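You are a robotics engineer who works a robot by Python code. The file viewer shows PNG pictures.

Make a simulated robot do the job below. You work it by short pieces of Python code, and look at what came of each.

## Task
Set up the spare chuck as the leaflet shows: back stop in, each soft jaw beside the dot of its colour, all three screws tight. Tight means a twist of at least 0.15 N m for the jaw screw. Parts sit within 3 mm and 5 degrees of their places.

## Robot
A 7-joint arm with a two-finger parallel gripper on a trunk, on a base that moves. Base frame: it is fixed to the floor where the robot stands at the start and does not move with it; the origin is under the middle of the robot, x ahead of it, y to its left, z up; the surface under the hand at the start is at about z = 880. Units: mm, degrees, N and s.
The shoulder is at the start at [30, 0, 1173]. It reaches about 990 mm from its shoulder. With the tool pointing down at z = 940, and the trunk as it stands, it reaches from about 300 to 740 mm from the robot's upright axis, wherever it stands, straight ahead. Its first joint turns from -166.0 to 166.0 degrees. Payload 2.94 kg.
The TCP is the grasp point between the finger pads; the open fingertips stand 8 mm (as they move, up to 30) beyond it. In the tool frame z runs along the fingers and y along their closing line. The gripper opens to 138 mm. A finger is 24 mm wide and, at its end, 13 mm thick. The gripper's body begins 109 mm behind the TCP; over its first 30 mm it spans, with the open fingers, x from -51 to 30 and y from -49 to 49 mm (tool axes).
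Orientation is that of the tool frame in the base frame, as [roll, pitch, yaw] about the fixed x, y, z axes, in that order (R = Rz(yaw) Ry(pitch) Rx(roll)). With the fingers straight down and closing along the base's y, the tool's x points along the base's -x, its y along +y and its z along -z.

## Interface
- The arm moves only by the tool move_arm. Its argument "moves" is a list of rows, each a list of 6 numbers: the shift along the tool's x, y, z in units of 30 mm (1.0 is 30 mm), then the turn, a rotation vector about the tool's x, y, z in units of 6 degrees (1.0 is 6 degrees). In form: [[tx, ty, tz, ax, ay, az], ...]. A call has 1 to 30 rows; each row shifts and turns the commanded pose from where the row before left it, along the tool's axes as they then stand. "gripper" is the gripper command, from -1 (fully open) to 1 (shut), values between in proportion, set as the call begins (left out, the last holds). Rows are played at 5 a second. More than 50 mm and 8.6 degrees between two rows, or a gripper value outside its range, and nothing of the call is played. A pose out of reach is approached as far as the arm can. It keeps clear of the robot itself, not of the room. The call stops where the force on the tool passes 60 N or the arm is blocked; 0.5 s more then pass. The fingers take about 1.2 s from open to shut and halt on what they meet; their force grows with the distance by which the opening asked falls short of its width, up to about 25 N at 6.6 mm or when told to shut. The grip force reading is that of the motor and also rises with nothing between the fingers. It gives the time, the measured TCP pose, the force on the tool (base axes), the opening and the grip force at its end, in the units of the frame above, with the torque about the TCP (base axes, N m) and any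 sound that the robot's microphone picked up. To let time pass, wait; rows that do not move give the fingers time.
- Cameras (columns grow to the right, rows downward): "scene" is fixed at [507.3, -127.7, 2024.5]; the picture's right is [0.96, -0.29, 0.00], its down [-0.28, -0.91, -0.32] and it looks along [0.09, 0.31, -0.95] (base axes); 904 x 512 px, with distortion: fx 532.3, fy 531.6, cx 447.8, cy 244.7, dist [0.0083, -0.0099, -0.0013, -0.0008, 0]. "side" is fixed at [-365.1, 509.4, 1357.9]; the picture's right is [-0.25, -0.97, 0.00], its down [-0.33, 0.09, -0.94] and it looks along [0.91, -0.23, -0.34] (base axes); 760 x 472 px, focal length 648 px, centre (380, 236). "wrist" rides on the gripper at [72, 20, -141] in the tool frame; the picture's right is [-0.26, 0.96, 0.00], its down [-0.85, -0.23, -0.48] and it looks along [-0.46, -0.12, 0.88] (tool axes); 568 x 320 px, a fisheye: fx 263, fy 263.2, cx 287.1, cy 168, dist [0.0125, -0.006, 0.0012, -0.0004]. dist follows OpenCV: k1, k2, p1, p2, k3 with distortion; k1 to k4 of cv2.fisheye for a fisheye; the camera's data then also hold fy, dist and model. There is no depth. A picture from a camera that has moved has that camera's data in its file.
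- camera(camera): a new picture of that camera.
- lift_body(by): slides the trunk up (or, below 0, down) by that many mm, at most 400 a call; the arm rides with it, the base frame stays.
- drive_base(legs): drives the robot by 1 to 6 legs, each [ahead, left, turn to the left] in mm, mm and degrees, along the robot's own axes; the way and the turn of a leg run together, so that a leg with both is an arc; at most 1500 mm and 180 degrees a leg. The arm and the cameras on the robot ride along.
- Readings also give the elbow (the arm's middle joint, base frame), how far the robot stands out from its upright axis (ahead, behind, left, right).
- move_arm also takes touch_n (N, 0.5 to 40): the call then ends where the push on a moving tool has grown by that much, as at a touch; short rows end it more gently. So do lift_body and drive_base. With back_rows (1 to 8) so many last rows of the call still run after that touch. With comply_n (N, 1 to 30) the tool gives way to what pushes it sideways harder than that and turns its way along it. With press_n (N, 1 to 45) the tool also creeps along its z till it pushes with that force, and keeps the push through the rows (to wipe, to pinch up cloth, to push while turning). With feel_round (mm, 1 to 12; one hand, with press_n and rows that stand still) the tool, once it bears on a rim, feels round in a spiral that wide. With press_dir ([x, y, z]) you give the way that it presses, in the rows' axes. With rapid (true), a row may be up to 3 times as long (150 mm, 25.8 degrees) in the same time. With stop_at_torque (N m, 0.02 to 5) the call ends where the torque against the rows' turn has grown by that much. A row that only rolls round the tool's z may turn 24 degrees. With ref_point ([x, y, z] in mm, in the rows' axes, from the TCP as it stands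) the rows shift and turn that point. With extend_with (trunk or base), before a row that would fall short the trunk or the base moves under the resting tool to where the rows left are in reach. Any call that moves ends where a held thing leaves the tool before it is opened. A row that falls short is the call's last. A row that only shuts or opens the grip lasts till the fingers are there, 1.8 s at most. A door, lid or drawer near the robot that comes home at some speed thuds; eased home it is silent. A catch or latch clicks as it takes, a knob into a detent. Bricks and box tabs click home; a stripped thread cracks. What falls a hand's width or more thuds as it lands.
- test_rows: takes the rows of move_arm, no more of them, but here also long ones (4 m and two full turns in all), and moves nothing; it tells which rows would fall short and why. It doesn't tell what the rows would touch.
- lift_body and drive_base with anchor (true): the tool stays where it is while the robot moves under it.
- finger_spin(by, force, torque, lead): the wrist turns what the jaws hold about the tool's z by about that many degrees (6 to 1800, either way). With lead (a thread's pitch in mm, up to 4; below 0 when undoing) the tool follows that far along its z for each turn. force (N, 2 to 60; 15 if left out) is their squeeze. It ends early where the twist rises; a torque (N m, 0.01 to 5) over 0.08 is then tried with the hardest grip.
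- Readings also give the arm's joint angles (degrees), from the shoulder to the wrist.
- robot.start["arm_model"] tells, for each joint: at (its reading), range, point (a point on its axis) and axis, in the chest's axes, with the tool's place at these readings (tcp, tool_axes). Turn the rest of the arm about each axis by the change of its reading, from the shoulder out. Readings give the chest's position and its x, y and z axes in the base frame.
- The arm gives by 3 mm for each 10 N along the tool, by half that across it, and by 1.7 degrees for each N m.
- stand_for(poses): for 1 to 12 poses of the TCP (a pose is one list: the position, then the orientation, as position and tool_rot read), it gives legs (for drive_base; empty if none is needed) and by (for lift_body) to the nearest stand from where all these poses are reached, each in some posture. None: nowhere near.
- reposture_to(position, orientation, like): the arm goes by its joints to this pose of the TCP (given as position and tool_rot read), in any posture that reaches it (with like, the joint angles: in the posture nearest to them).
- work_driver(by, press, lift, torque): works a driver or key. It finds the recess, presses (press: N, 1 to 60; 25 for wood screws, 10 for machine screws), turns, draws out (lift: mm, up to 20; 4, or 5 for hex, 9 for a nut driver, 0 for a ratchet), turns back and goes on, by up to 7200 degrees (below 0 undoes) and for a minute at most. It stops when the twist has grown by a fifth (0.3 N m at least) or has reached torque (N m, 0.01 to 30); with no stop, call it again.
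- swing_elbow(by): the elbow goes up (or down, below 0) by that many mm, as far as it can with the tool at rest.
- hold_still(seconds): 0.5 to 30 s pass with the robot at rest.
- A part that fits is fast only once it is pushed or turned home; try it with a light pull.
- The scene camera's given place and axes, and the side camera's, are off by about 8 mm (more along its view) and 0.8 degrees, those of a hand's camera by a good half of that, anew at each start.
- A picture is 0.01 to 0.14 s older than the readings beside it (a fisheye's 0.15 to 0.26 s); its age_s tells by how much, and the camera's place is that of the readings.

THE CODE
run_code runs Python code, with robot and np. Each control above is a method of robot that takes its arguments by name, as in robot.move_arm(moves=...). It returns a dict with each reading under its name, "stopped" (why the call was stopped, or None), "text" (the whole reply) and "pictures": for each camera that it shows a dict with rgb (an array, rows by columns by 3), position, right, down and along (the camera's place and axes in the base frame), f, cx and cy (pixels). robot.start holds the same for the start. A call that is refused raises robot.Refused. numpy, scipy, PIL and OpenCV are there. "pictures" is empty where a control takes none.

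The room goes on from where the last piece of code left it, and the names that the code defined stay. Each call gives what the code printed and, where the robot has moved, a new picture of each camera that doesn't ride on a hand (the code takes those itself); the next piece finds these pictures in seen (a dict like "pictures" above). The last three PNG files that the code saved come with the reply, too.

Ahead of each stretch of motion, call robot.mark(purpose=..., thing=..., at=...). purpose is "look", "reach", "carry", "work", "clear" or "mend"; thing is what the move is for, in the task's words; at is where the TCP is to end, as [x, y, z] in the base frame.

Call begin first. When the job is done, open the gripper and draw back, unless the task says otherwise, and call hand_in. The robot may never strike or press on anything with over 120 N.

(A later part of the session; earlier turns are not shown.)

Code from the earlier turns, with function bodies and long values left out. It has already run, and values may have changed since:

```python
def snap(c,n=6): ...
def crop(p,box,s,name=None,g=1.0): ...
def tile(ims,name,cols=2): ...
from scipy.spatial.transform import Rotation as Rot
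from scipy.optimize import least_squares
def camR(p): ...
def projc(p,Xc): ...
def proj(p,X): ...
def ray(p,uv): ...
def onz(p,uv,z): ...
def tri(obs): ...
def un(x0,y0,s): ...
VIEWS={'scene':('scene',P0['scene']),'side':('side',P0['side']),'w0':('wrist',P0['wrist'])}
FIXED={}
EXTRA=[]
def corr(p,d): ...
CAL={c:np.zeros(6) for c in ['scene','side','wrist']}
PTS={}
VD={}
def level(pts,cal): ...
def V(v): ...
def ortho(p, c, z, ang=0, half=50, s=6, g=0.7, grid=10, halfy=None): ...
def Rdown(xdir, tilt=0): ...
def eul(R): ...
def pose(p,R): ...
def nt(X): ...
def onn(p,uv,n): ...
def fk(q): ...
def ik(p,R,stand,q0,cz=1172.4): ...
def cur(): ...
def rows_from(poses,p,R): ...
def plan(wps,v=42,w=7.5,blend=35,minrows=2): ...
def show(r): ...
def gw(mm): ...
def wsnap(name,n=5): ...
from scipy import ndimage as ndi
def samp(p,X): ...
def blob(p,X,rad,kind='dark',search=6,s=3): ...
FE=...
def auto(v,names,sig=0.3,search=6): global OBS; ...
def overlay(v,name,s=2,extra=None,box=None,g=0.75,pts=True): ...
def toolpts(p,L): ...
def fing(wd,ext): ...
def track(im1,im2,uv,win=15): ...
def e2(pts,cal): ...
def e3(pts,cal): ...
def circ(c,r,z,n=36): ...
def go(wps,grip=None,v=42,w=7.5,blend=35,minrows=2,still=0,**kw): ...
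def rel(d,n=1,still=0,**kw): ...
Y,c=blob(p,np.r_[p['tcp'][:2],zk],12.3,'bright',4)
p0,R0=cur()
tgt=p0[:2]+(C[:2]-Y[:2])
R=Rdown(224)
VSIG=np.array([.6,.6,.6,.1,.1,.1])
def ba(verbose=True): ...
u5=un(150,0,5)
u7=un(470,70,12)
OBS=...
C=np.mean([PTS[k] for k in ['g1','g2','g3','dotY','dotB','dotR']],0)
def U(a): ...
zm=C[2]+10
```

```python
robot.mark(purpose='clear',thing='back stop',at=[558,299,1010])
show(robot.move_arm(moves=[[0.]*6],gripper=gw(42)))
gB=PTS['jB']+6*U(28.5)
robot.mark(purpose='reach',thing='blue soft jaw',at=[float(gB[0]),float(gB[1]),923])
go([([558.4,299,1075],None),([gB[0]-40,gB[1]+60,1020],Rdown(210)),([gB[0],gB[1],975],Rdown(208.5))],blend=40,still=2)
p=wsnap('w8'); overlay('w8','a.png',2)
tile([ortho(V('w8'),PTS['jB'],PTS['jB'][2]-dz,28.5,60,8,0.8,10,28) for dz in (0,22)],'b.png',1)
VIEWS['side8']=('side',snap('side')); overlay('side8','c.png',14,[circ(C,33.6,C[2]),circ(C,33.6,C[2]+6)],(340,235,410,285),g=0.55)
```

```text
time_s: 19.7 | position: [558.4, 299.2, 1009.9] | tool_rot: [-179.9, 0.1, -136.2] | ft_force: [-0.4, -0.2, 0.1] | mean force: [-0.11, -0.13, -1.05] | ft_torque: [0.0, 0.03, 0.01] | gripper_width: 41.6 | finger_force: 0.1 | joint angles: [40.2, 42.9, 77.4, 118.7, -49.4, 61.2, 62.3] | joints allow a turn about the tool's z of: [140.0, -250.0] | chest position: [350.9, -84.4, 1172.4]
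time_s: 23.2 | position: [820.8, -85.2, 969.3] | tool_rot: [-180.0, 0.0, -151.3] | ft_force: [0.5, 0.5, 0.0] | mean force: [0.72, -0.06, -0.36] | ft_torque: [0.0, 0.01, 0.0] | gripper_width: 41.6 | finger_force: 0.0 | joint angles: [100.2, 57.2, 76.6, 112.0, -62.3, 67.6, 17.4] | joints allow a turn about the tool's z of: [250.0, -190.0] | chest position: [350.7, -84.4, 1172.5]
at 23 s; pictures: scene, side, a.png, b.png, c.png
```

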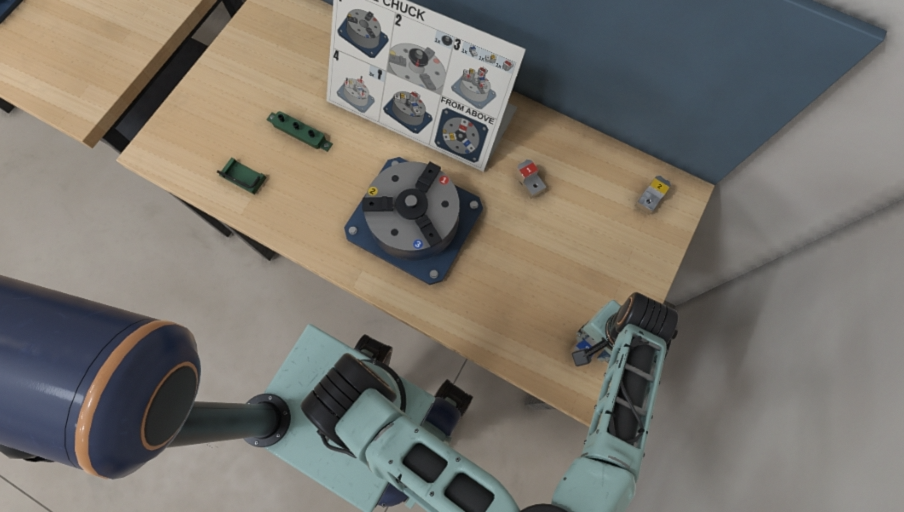

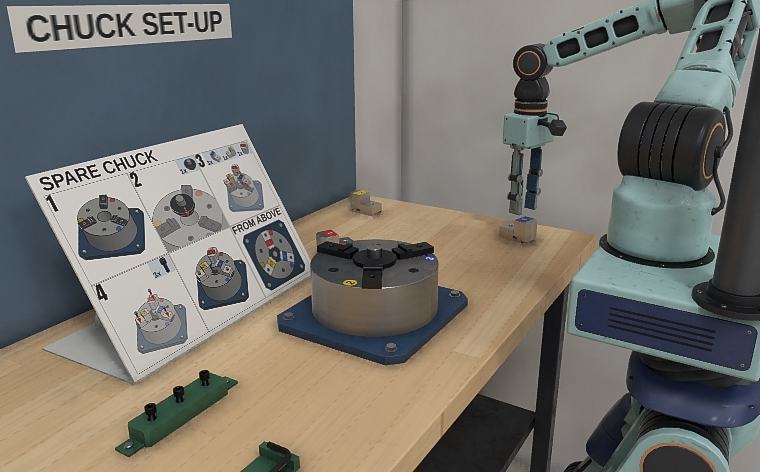

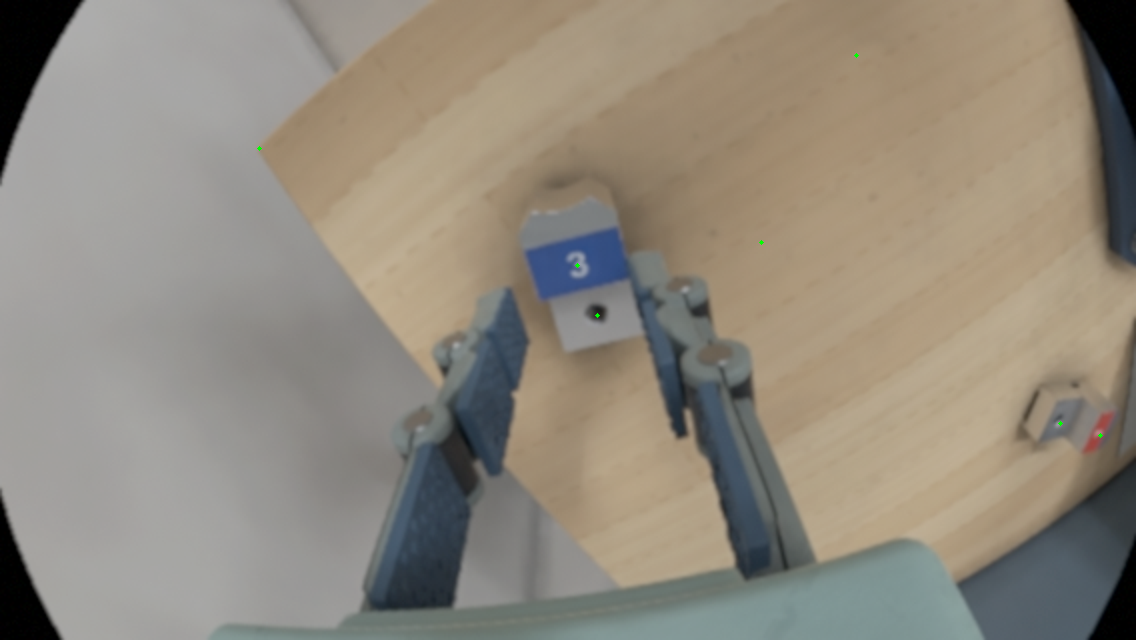

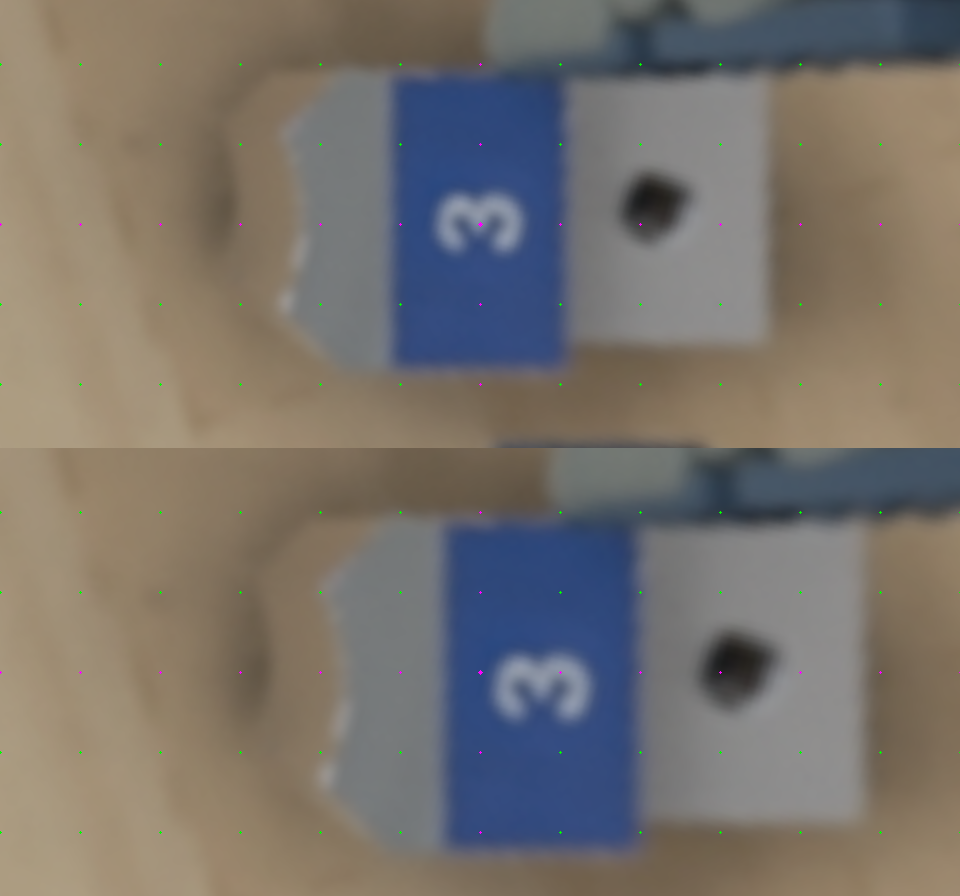

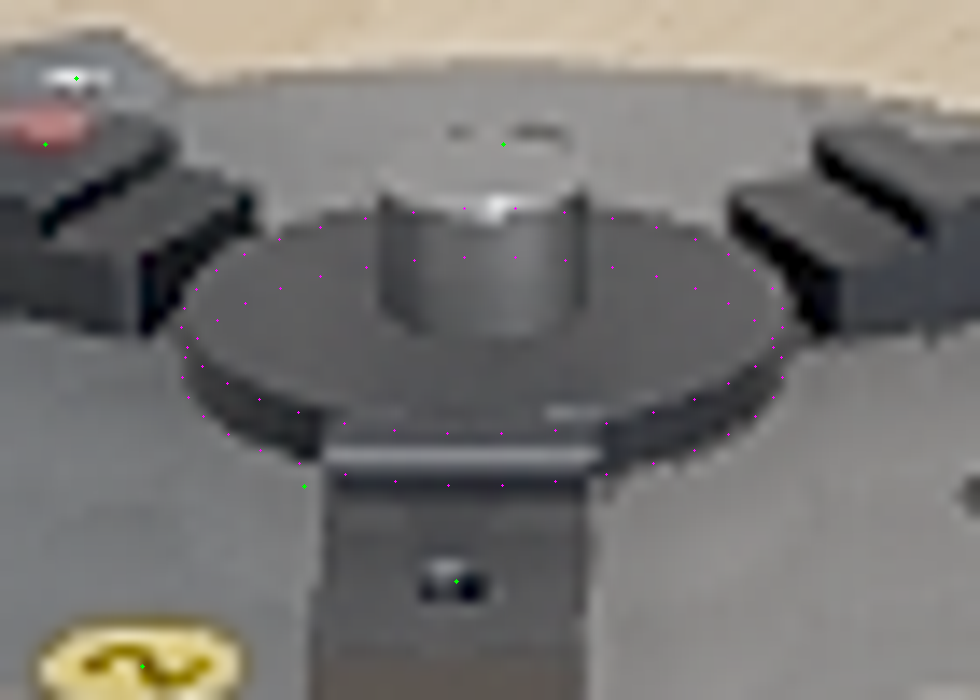

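```python
go([([gB[0],gB[1],963],Rdown(208.5)),([gB[0],gB[1],923],None)],grip=gw(62),v=10,blend=5)
p=wsnap('w9')
def labelfit(p,X,ang,col):
    # fit the 22 x 36.5 label; returns centre, heading, scale
    s=6; im=np.array(ortho(p,X,X[2],ang,24,s,1.0,0,26)).astype(float)
    f={'B':im[...,2]-(im[...,0]+im[...,1])/2,'R':im[...,0]-im[...,1],'Y':(im[...,0]+im[...,1])/2-im[...,2]}[col]
    hi=np.percentile(f,88); m=f>hi*0.55
    m=ndi.binary_opening(m,iterations=3); lab,n=ndi.label(m); m=ndi.binary_fill_holes(lab==(1+np.argmax(ndi.sum(m,lab,range(1,n+1)))))
    yy,xx=np.nonzero(m); u=(xx+.5)/s-24; v=26-(yy+.5)/s
    cov=np.cov(u,v); ev,evec=np.linalg.eigh(cov); da=np.degrees(np.arctan(evec[1,0]/evec[0,0]))
    return np.array(X)+u.mean()*U(ang)+v.mean()*U(ang+90),ang+da,np.sqrt(12*ev)
print('w8',labelfit(V('w8'),PTS['jB'],28.5,'B'),'w4',labelfit(V('w4'),PTS['jB'],28.5,'B'))
L=labelfit(V('w9'),PTS['jB'],28.5,'B'); print(L)
d=L[0]+6*U(28.5)-cur()[0]; d[2]=0; print(d)
if np.linalg.norm(d)<4:
    rel(d,1,3,gripper=1)
    p=wsnap('w10'); L=labelfit(V('w10'),PTS['jB'],28.5,'B'); print(L,p['R'].T@(L[0]-p['tcp']))
    tile([ortho(V('w10'),L[0],L[0][2]-dz,28.5,60,8,0.8,10,28) for dz in (0,22)],'b.png',1)
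```

```text
time_s: 24.9 | position: [817.6, -79.3, 923.8] | tool_rot: [-179.9, -0.1, -151.3] | ft_force: [0.3, 0.0, 0.4] | ft_torque: [-0.02, -0.01, 0.01] | gripper_width: 61.7 | finger_force: 0.1 | joint angles: [97.6, 60.4, 71.5, 113.5, -67.4, 63.4, 20.8] | joints allow a turn about the tool's z of: [250.0, -200.0] | chest position: [350.5, -84.5, 1172.2]
w8 (array([812.89, -84.34, 925.69]), np.float64(28.560976535478407), array([21.25, 35.64])) w4 (array([813.24, -84.33, 925.69]), np.float64(27.556483213827633), array([21.3 , 35.49]))
(array([812.72, -84.71, 925.69]), np.float64(28.301215014448466), array([21.71, 36.47]))
[ 0.4  -2.54  0.  ]
time_s: 25.7 | position: [816.8, -82.6, 924.0] | tool_rot: [-179.9, 0.0, -151.3] | ft_force: [-0.3, -0.4, -0.5] | mean force: [-0.59, -0.44, -0.06] | ft_torque: [0.04, -0.01, 0.02] | gripper_width: 38.1 | finger_force: 24.5 | joint angles: [97.9, 60.3, 71.5, 113.5, -67.4, 63.4, 20.5] | joints allow a turn about the tool's z of: [250.0, -190.0] | chest position: [350.5, -84.5, 1172.2]
(array([813.58, -85.16, 925.69]), np.float64(29.11515862791712), array([21.57, 36.85])) [ 4.05 -0.7  -1.69]
at 26 s; pictures: scene, side, b.png
```

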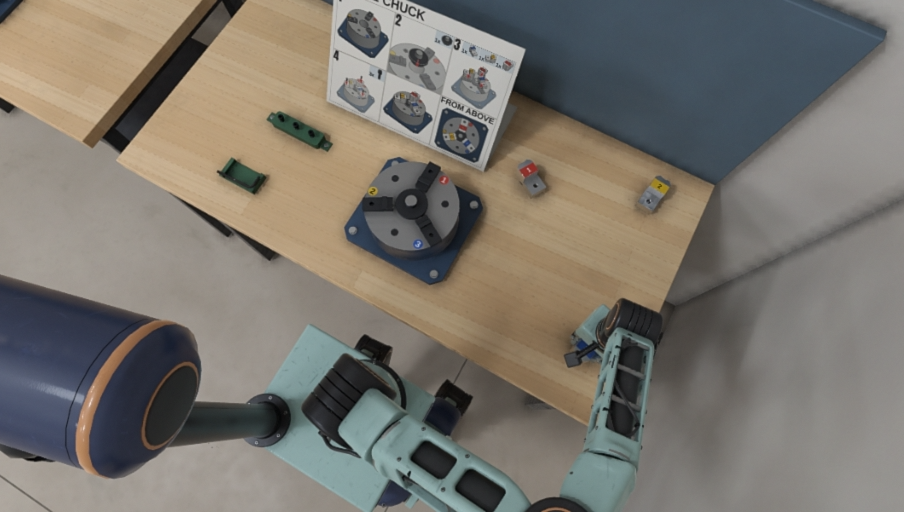

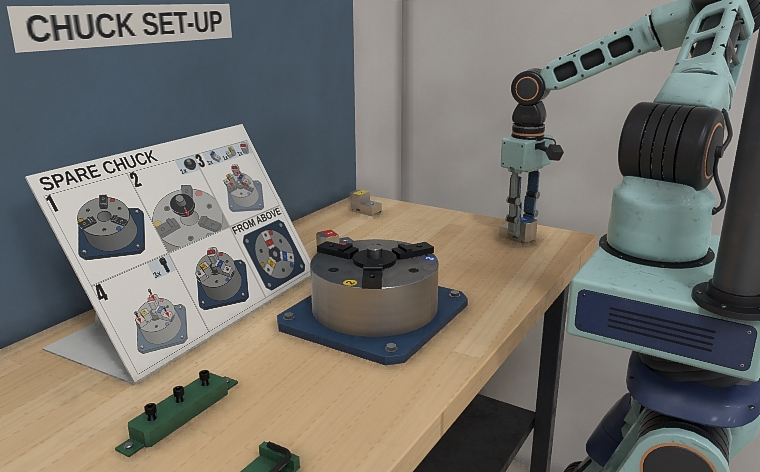

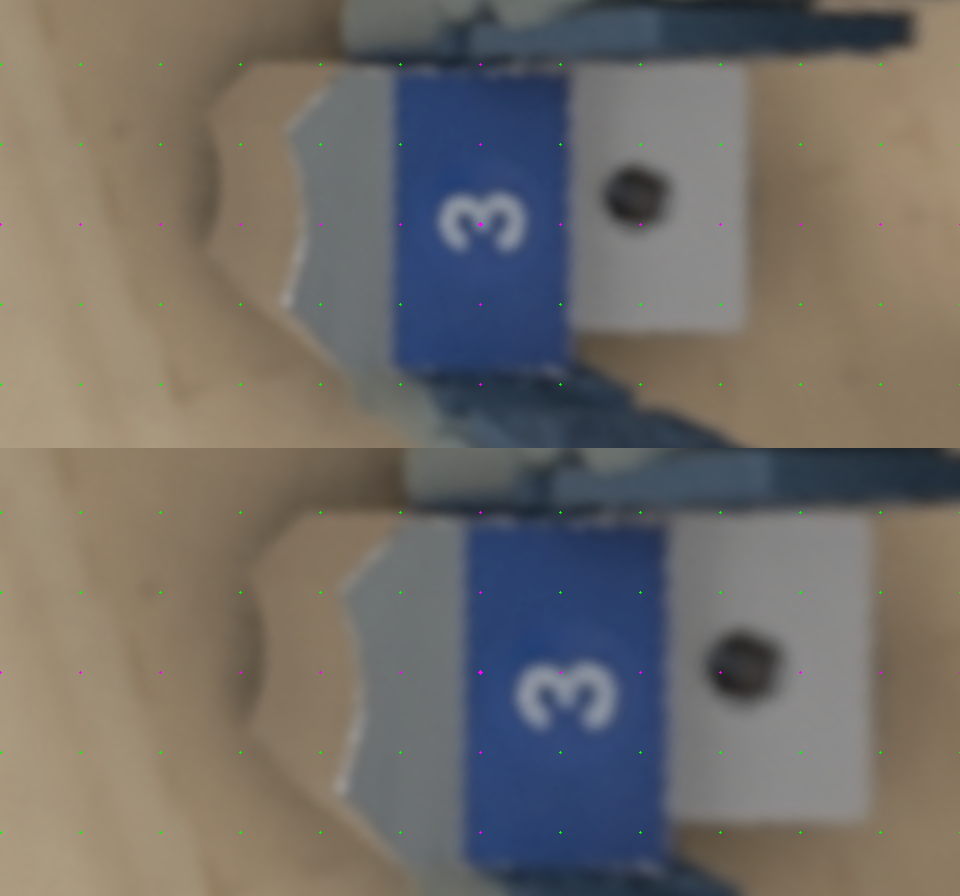

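```python
ANG={'R':44.22,'Y':164.22,'B':284.22}
t=C+52.8*U(ANG['B'])
robot.mark(purpose='carry',thing='blue soft jaw',at=[float(t[0]),float(t[1]),1021])
wps=[([815,-80,990],Rdown(203)),([690,85,1062],Rdown(152)),([t[0],t[1],1062],Rdown(106)),([t[0],t[1],1034],Rdown(104.22))]
print(robot.test_rows(moves=plan(wps))['text'])
go(wps,still=3)
p=wsnap('w11'); overlay('w11','a.png',2)
```

```text
every row is in reach
time_s: 29.8 | position: [572.7, 246.6, 1034.9] | tool_rot: [179.9, -0.1, 104.1] | ft_force: [0.7, 0.4, -2.1] | mean force: [0.08, 0.07, -2.72] | ft_torque: [-0.01, 0.0, 0.0] | gripper_width: 38.1 | finger_force: 24.4 | joint angles: [45.1, 19.9, 66.7, 124.3, -24.1, 50.0, 156.0] | joints allow a turn about the tool's z of: [20.0, -360.0] | chest position: [351.4, -82.7, 1171.5]
at 30 s; pictures: scene, side, a.png
```

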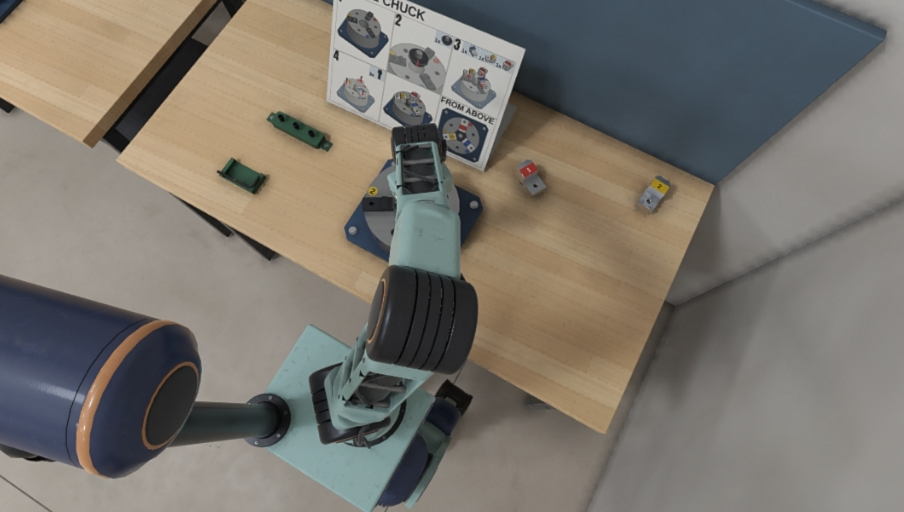

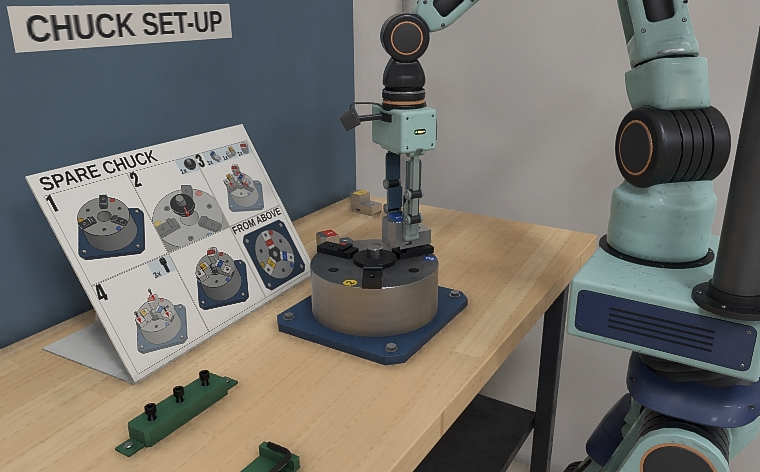

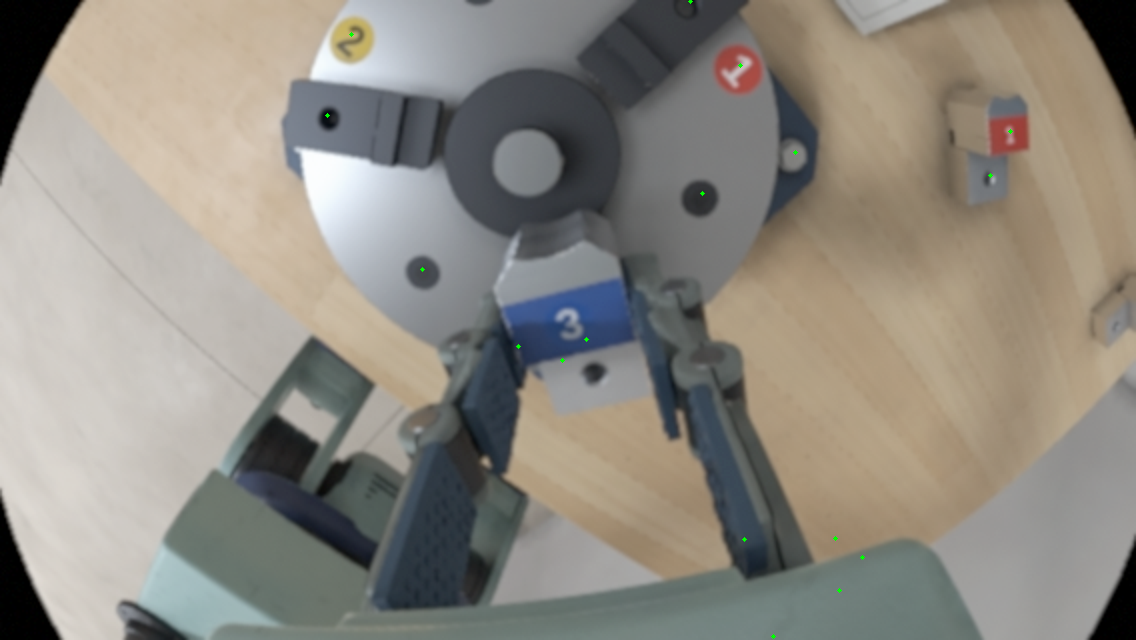

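```python
auto('w11',['g2','g3','dotY','dotR'],0.25,4)
Lr=labelfit(V('w11'),PTS['jR'],-75.6,'R'); print(Lr)
OBS+=[('w11','jR',proj(V('w11'),Lr[0])[0],0.3)]
for v in ('w8','w9'): OBS+=[(v,'jB',proj(V(v),labelfit(V(v),PTS['jB'],28.5,'B')[0])[0],0.3)]
ba(['jR','jY','jB','s1','s2','s3'])
def getC(): return np.mean([PTS[k] for k in ['g1','g2','g3','dotY','dotB','dotR']],0)
C=getC(); print('C',C,[np.degrees(np.arctan2(*(PTS[k]-C)[1::-1]))%60 for k in ['g1','g2','g3']])
def seg(a,b,st=3): a,b=np.array(a,float),np.array(b,float); return list(np.linspace(a,b,max(2,int(np.linalg.norm(a-b)/st)+1)))
def poly(L,st=3): return sum([seg(L[i],L[i+1],st) for i in range(len(L)-1)],[])
def jawmodel(Lc,ang):
    out=[]
    for s in (19,-19):
        out+=poly([(-17,s,-40),(-17,s,0),(11.5,s,0),(11.5,s,-22),(49,s,-22),(49,s,-44),(-12,s,-44)])
        out+=poly([(0,s,-40),(0,s,-36),(10,s,-36),(10,s,-40)],2)
    out+=seg((-11,19,0),(-11,-19,0))+seg((11.5,19,0),(11.5,-19,0))+seg((49,19,-22),(49,-19,-22))+circ((33,0),4.4,-22,12)
    return np.array(out)@np.c_[U(ang),U(ang+90),[0,0,1]].T+Lc
def mastermodel(ang):
    out=[]
    for s in (13,-13): out+=poly([(38,s,0),(38,s,10),(49,s,10),(49,s,14),(59,s,14),(59,s,10),(101,s,10),(101,s,0)],2)
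    return np.array(out)@np.c_[U(ang),U(ang+90),[0,0,1]].T+C
p=V('w11'); Lc=toolpts(p,[[3.8,-0.3,-1.7]])[0]
tile([ortho(p,Lc,Lc[2]-dz,ANG['B'],60,8,0.8,10,28) for dz in (0,22)],'b.png',1)
d=Lc-C; print('label r,lat,z',d@U(ANG['B']),d@U(ANG['B']+90),d[2])
VIEWS['side11']=('side',snap('side')); overlay('side11','c.png',16,[jawmodel(Lc,ANG['B']),mastermodel(ANG['B'])],(370,205,445,270),g=0.55,pts=False)
```

```text
w11 g2 [-0.07 -1.86] score 61 [210.85 135.88]
w11 g3 [-0.55 -2.34] score 51 [349.54  98.88]
w11 dotY [ 0.25 -2.73] score 66 [175.56  19.71]
w11 dotR [-0.43 -2.21] score 60 [368.7   34.49]
(array([833.67, 320.16, 925.77]), np.float64(-76.52872285161583), array([21.7 , 36.73]))
w0 tcp err [-0.55  0.    0.14 -0.07 -0.02  0.01]
w1 tcp err [ 0.62 -0.52  0.03  0.05  0.1   0.04]
w2b tcp err [ 0.53  0.33  0.09 -0.02 -0.    0.06]
w3 tcp err [ 0.02 -0.26 -0.01  0.    0.   -0.  ]
w4 tcp err [-0.4  -0.07 -0.2  -0.01 -0.01  0.  ]
w5 tcp err [-0.47 -0.76  0.03  0.05 -0.05  0.  ]
w7 tcp err [-0.53  0.86  0.2  -0.01  0.   -0.06]
w8 tcp err [-0.09  0.07  0.01 -0.   -0.   -0.  ]
w9 tcp err [ 0.12  0.28  0.01 -0.    0.   -0.  ]
w11 tcp err [-0.18 -0.68 -0.76  0.04 -0.08 -0.05]
scene [ 3.78  2.01 13.7  -1.16 -0.17 -0.15] +- [2.46 2.75 1.61 0.14 0.12 0.07]
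side [-6.9  -2.5   6.23 -0.   -0.46  0.22] +- [1.59 1.64 1.84 0.08 0.08 0.09]
wrist [ 1.35 -0.2  -6.22  0.3  -0.32  0.06] +- [0.38 0.54 0.93 0.09 0.08 0.09]
jB [812.29 -84.68 926.47] +- [0.61 0.4  1.08]
jR [832.21 322.03 926.53] +- [0.73 0.55 1.08]
jY [1096.55  200.77  926.49] +- [1.22 0.83 1.1 ]
s1 [325.79 620.63 918.83] +- [1.07 0.98 1.23]
s2 [354.89 590.51 918.83] +- [0.9  0.91 1.22]
s3 [384.21 560.38 918.8 ] +- [0.87 0.87 1.22]
C [556.87 297.92 973.49] [np.float64(44.186586749487546), np.float64(44.20602519172738), np.float64(44.33209910516931)]
label r,lat,z 49.84068036131324 2.4377143222256463 63.119592596473126
at 30 s; pictures: b.png, c.png
```

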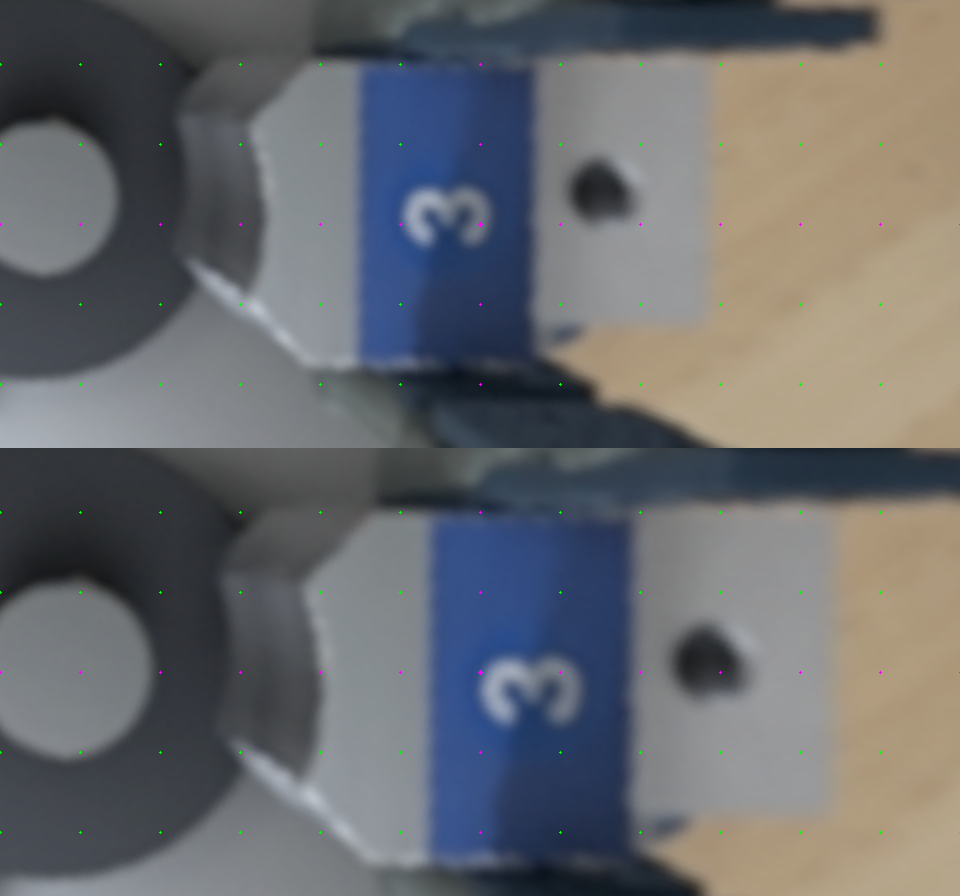

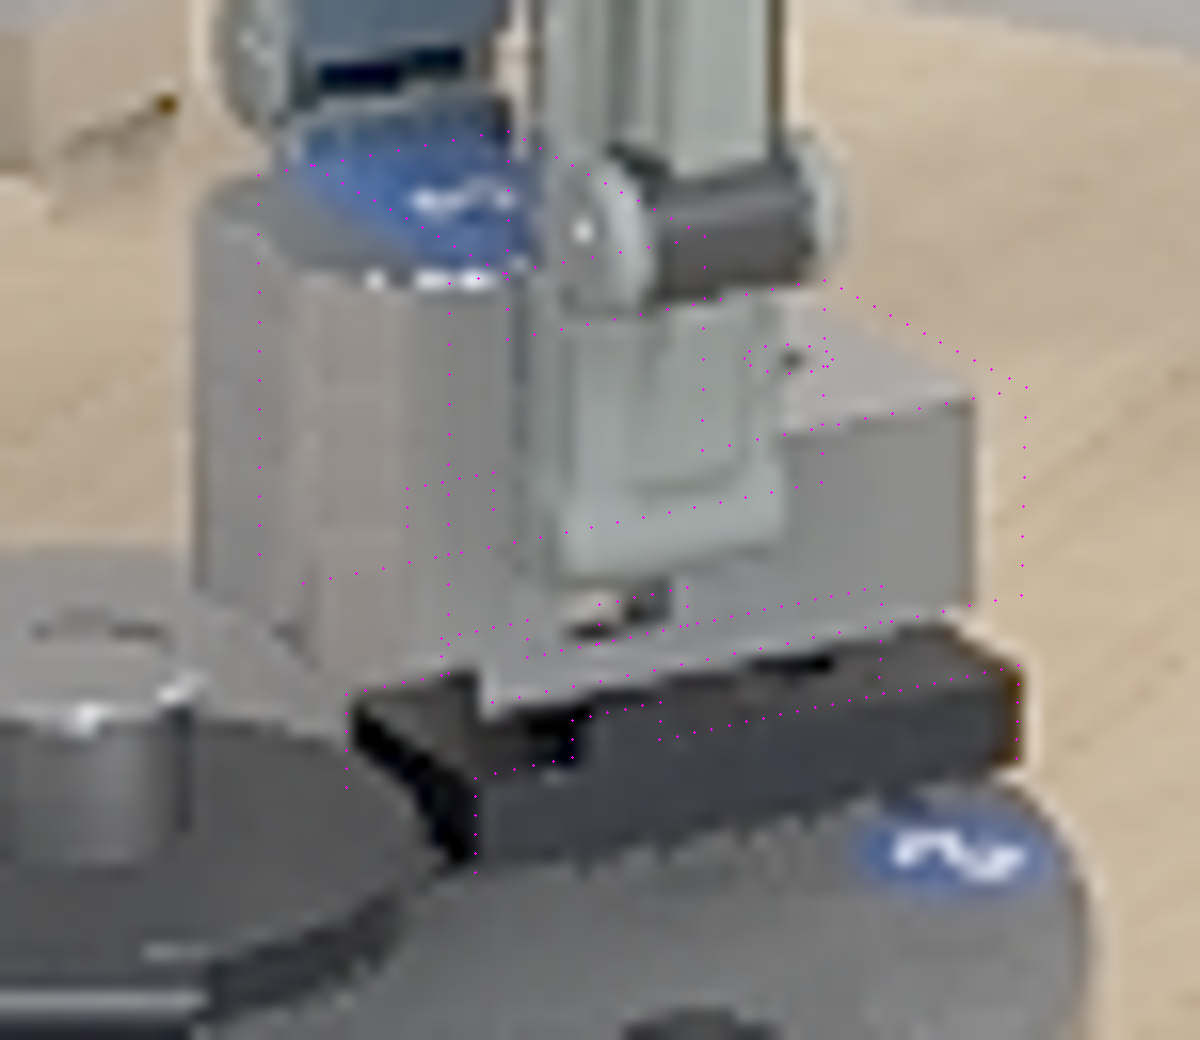

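```python
for v,(c,p) in VIEWS.items():
    if 'tcp' in p: print(v,p['R'].T@(p['position']-p['tcp']),eul(p['R'].T@camR(p)),p['age_s'])
r=robot.camera(camera='wrist'); print({k:v for k,v in r.items() if k!='pictures'}, r['pictures']['wrist']['position'],VIEWS['w11'][1]['position'])
tile([crop(VIEWS[v][1],(220,90,350,220),5) for v in ('w10','w11')],'a.png')
```

```text
w1 [  72.8    19.7  -141.17] [-28.55   0.02 105.2 ] 0.21
w2b [  73.25   19.86 -141.86] [-28.4   -0.08 105.21] 0.218
w3 [  70.9    19.08 -143.1 ] [-28.42   0.05 105.18] 0.205
w4 [  71.95   19.66 -141.03] [-28.46   0.04 105.12] 0.202
w5 [  70.86   20.42 -142.25] [-28.47  -0.   105.19] 0.212
w6 [  73.69   19.85 -141.63] [-28.45   0.04 105.27] 0.22
w7 [  73.59   19.85 -141.66] [-28.43   0.03 105.26] 0.218
w8 [  71.72   20.8  -141.5 ] [-28.33  -0.02 105.16] 0.211
w9 [  72.76   19.73 -141.71] [-28.42  -0.03 105.2 ] 0.224
w10 [  70.88   19.18 -141.83] [-28.21   0.06 105.34] 0.206
w11 [  73.93   20.09 -140.34] [-28.48   0.02 105.18] 0.231
{'stopped': None, 'text': 'taken', 'taken': ''} [ 574.   322.9 1175.4] [ 574.   322.9 1175.4]
at 30 s; pictures: a.png
```

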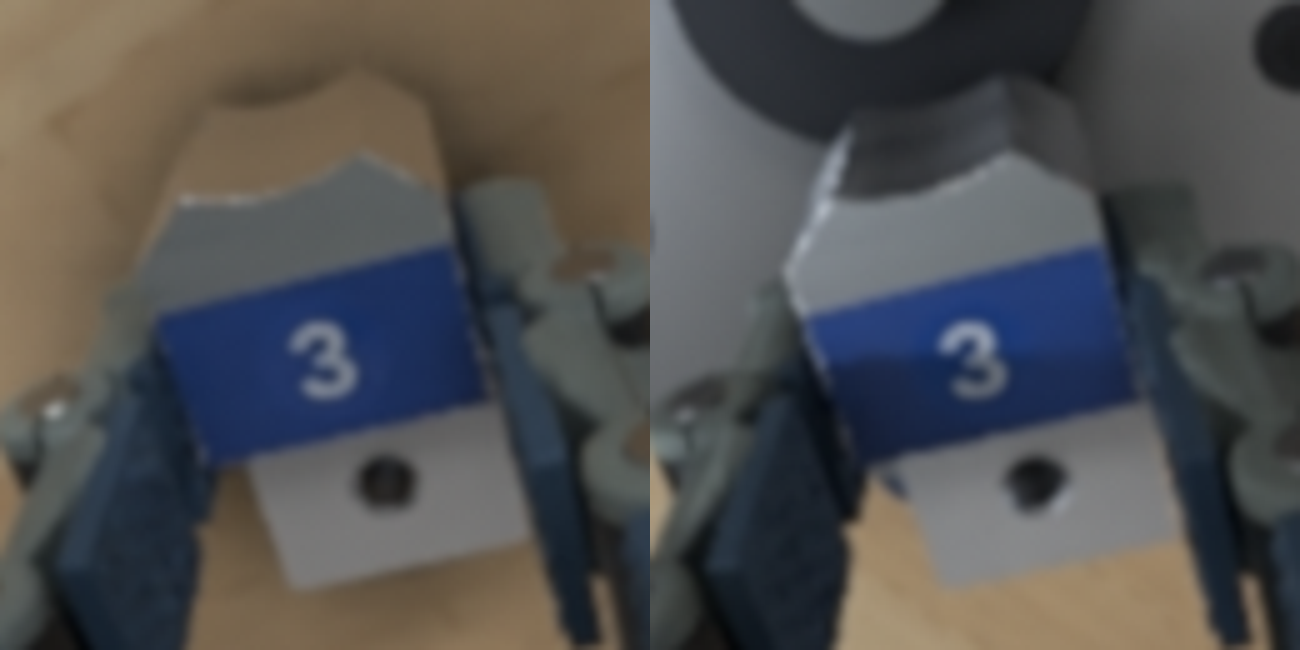

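```python
RTC=Rot.from_euler('xyz',[-28.44,0.02,105.2],degrees=True).as_matrix(); PTC=np.array([72.2,19.9,-141.3])
def settcp(p):
    p['read']=p.get('read',p.get('tcp')); p['R']=camR(p)@RTC.T; p['tcp']=p['position']-p['R']@PTC
for v,(c,p) in VIEWS.items():
    if c=='wrist': settcp(p)
def wsnap(name,n=5):
    p=snap('wrist',n); p['read']=cur()[0]; settcp(p); VIEWS[name]=('wrist',p); VD.pop(name,None); print(name,'tcp by picture',p['tcp'],eul(p['R'])); return p
ba(['jR','jY','jB','s1','s2','s3'])
C=getC(); print(C)
def truetool(v):
    p=VIEWS[v][1]; q=corr(p,VD.get(v,np.zeros(6))); R=camR(q)@RTC.T; return q['position']-R@PTC,R
t10,R10=truetool('w10'); uvL=un(220,90,5)(324,360)
X=onz(V('w10'),uvL,PTS['jB'][2]); inh=R10.T@(X-t10); print('in hand',inh,X)
t11,R11=truetool('w11'); Lc=t11+R11@inh
d=Lc-C; print('label r,lat,z',d@U(ANG['B']),d@U(ANG['B']+90),d[2])
tile([ortho(V('w11'),Lc,Lc[2]-dz,ANG['B'],60,8,0.8,10,28) for dz in (0,22)],'b.png',1)
overlay('side11','c.png',16,[jawmodel(Lc,ANG['B']),mastermodel(ANG['B'])],(370,205,445,270),g=0.55,pts=False)
```

```text
w0 tcp err [-0.51  0.05  0.11 -0.07 -0.02  0.01]
w1 tcp err [ 0.76 -0.53  0.01  0.06  0.12  0.03]
w2b tcp err [ 0.51  0.3   0.1  -0.02 -0.    0.06]
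w3 tcp err [ 0.01 -0.29 -0.02  0.    0.   -0.  ]
w4 tcp err [-0.48 -0.05 -0.23 -0.01 -0.01  0.  ]
w5 tcp err [-0.23 -0.77  0.02  0.05 -0.06  0.  ]
w7 tcp err [-0.29  0.84  0.19 -0.    0.01 -0.06]
w8 tcp err [-0.12  0.01  0.   -0.   -0.   -0.  ]
w9 tcp err [ 0.09  0.24  0.01 -0.    0.   -0.  ]
w11 tcp err [ 0.07  0.01 -0.47  0.02 -0.07 -0.04]
w0 [('jB', [0.4, 0.6])]
scene [ 3.6   2.51 13.27 -1.16 -0.17 -0.12] +- [2.46 2.77 1.6  0.14 0.12 0.07]
side [-6.99 -2.13  5.56  0.01 -0.43  0.23] +- [1.58 1.63 1.84 0.08 0.08 0.09]
wrist [ 0.79 -0.66 -6.31  0.28 -0.31  0.09] +- [0.37 0.53 0.92 0.09 0.08 0.09]
jB [811.94 -85.33 926.43] +- [0.6  0.4  1.07]
jR [832.07 321.49 926.5 ] +- [0.72 0.54 1.07]
jY [1096.4   200.02  926.45] +- [1.21 0.83 1.09]
s1 [325.6  620.52 918.62] +- [1.07 0.97 1.21]
s2 [354.71 590.38 918.62] +- [0.9  0.9  1.21]
s3 [384.03 560.22 918.6 ] +- [0.86 0.86 1.2 ]
[556.65 297.52 973.33]
in hand [ 5.92  0.08 -2.17] [812.55 -85.57 926.43]
label r,lat,z 45.55402988149758 3.46707416524528 63.25270401707144
at 30 s; pictures: b.png, c.png
```

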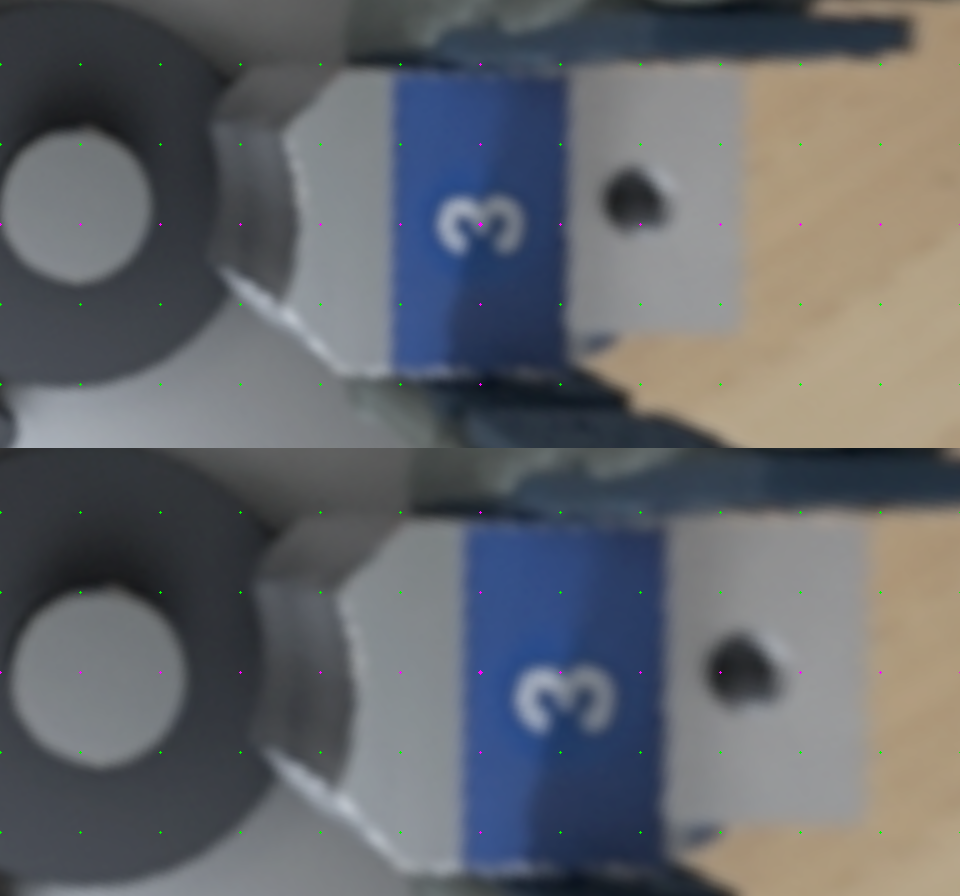

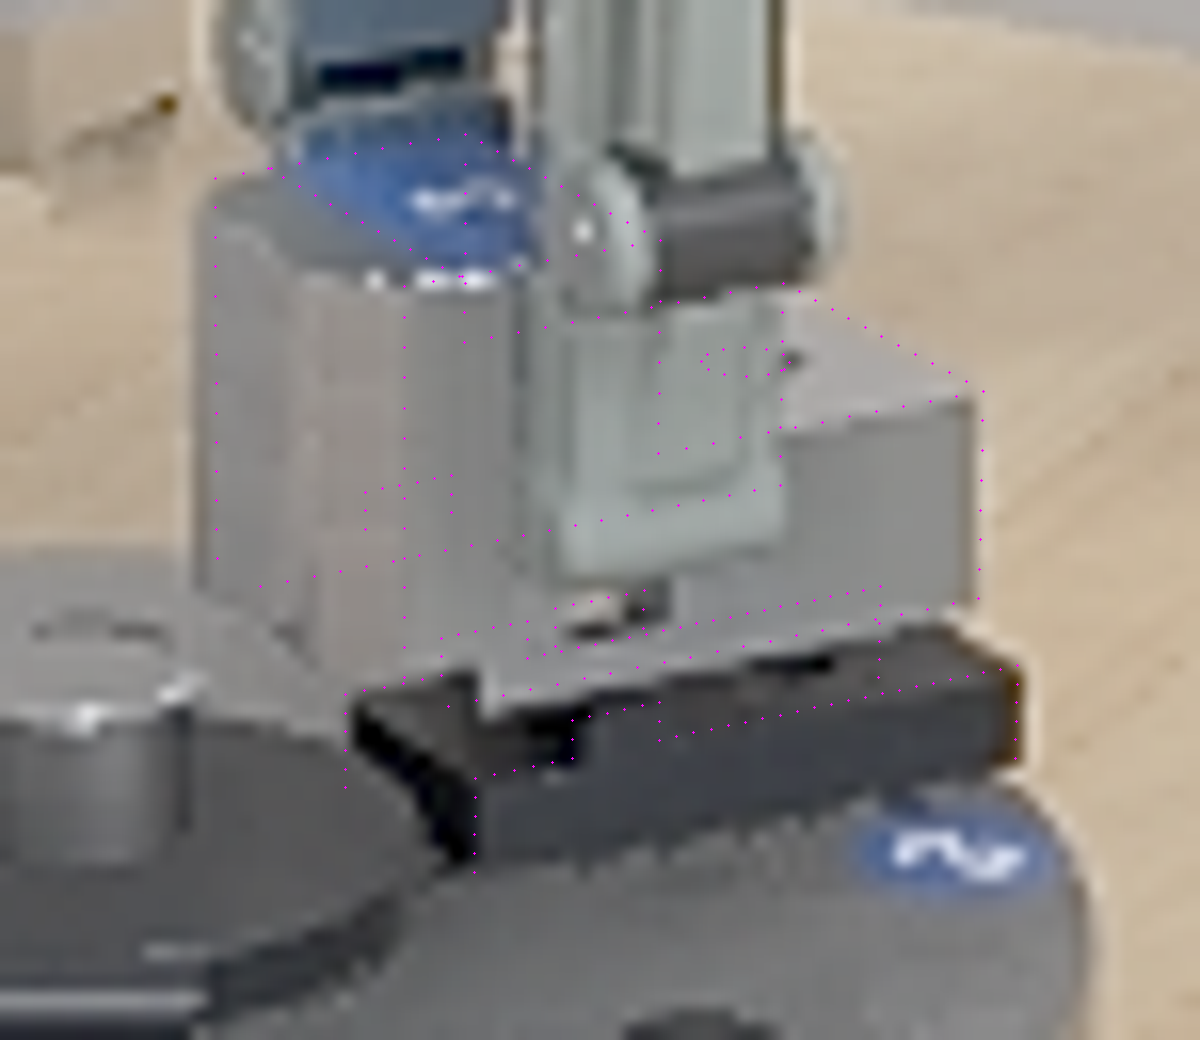

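```python
def locate(v,names,search=4,sig=None):
    # pose of this wrist view against the chuck's marks
    VD.pop(v,None); p=VIEWS[v][1]; q=V(v); obs=[]
    for n in names:
        Y,c=blob(q,PTS[n],*FE[n],search=search); obs.append(proj(q,Y)[0])
    t=camR(p).T@(p['tcp']-p['position']); X=np.array([PTS[n] for n in names])
    def res(d):
        e=d.copy(); e[:3]+=np.cross(np.radians(d[3:]),t)
        return np.r_[((proj(corr(p,CAL['wrist']+d),X)-obs)/0.25).ravel(),e/np.array([.8,.8,.6,.1,.1,.1])]
    s=least_squares(res,np.zeros(6),loss='soft_l1',f_scale=2); VD[v]=s.x
    print('locate',v,'px',(s.fun[:-6]*0.25).round(1),'shift',truetool(v)[0]-p['tcp'])
    return [(v,n,o,0.25) for n,o in zip(names,obs)]
def jawerr(v,k,inh):
    t,R=truetool(v); Lc=t+R@inh; d=Lc-C; print('label r,lat,z',np.array([d@U(ANG[k]),d@U(ANG[k]+90),d[2]]),eul(R))
    e=C+49*U(ANG[k])-Lc; e[2]=0; return e,Lc
e,_=jawerr('w11','B',inh)
rel(e+[0,0,-3.5],2,2)
wsnap('w12'); locate('w12',['g2','g3','dotY','dotR']); e,Lc=jawerr('w12','B',inh)
```

```text
label r,lat,z [45.55  3.47 63.25] [179.98  -0.1  104.13]
time_s: 30.8 | position: [570.8, 244.3, 1029.8] | tool_rot: [179.9, 0.0, 104.1] | ft_force: [-0.4, 0.1, -2.0] | mean force: [-0.2, 0.4, -2.09] | ft_torque: [0.02, -0.02, 0.01] | gripper_width: 38.1 | finger_force: 24.6 | joint angles: [45.3, 19.7, 66.6, 125.2, -24.1, 49.2, 156.0] | joints allow a turn about the tool's z of: [20.0, -360.0] | chest position: [351.5, -82.6, 1171.5]
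w12 tcp by picture [ 570.04  244.73 1030.89] [179.94  -0.07 104.14]
locate w12 px [ 0.1  0.2  0.  -0.  -0.1 -0.1 -0.   0. ] shift [ 0.38 -0.54  0.7 ]
label r,lat,z [49.16  0.33 60.44] [179.95  -0.08 104.16]
at 31 s; pictures: scene, side
```

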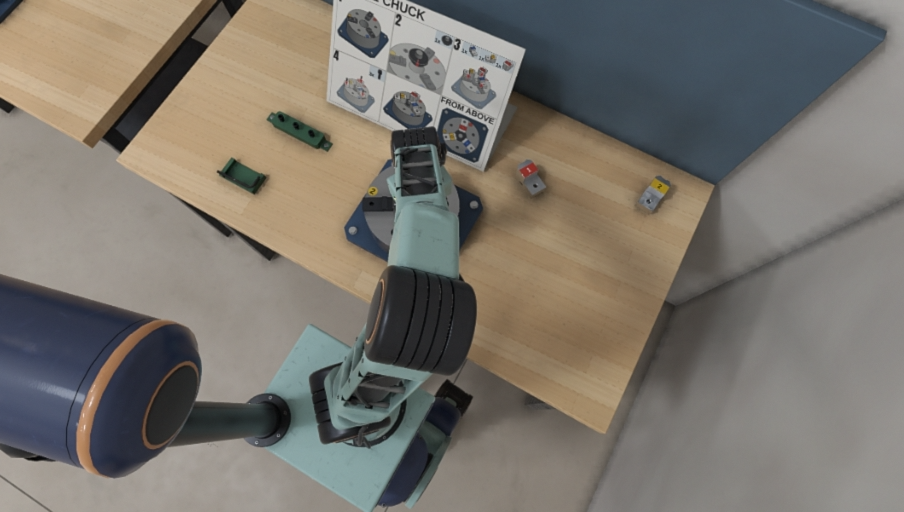

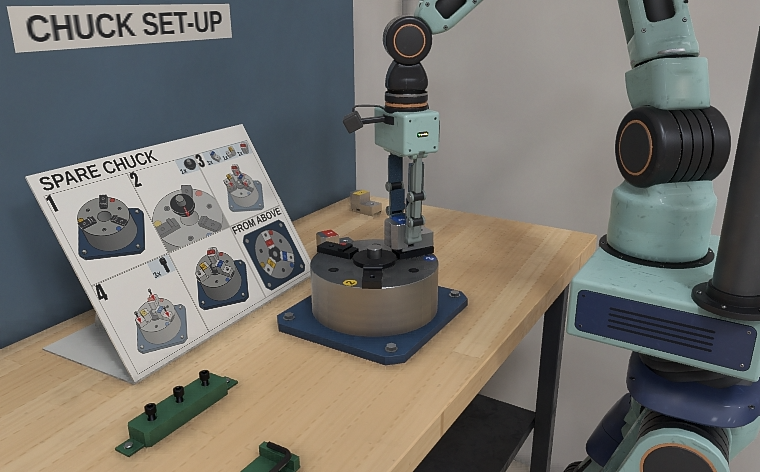

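```python
rel(e+[0,0,-15],7,0,touch_n=8)
wsnap('w13'); locate('w13',['g2','g3','dotY','dotR']); e,Lc=jawerr('w13','B',inh)
VIEWS['side13']=('side',snap('side')); overlay('side13','c.png',16,[jawmodel(C+49*U(ANG['B'])+[0,0,50],ANG['B']),mastermodel(ANG['B'])],(370,205,445,270),g=0.55,pts=False)
```

```text
time_s: 32.7 | position: [569.5, 243.2, 1020.0] | tool_rot: [179.9, -0.2, 104.2] | ft_force: [-0.9, -1.0, -0.3] | ft_torque: [-0.04, 0.0, 0.04] | gripper_width: 38.1 | finger_force: 25.0 | joint angles: [43.4, 20.7, 64.6, 125.8, -25.4, 47.8, 157.1] | joints allow a turn about the tool's z of: [20.0, -360.0] | chest position: [351.3, -82.8, 1171.4] | stopped in row 7: the force on the tool changed by as much as was asked; the commanded pose now lies on the row's line, as far along as the tool got
w13 tcp by picture [ 570.93  245.41 1020.74] [179.99  -0.2  104.22]
locate w13 px [ 0.1  0.2 -0.  -0.  -0.  -0.2 -0.1  0.1] shift [-0.87 -0.56  0.4 ]
label r,lat,z [48.43  0.15 50.01] [-179.97   -0.2   104.21]
at 33 s; pictures: scene, side, c.png
```

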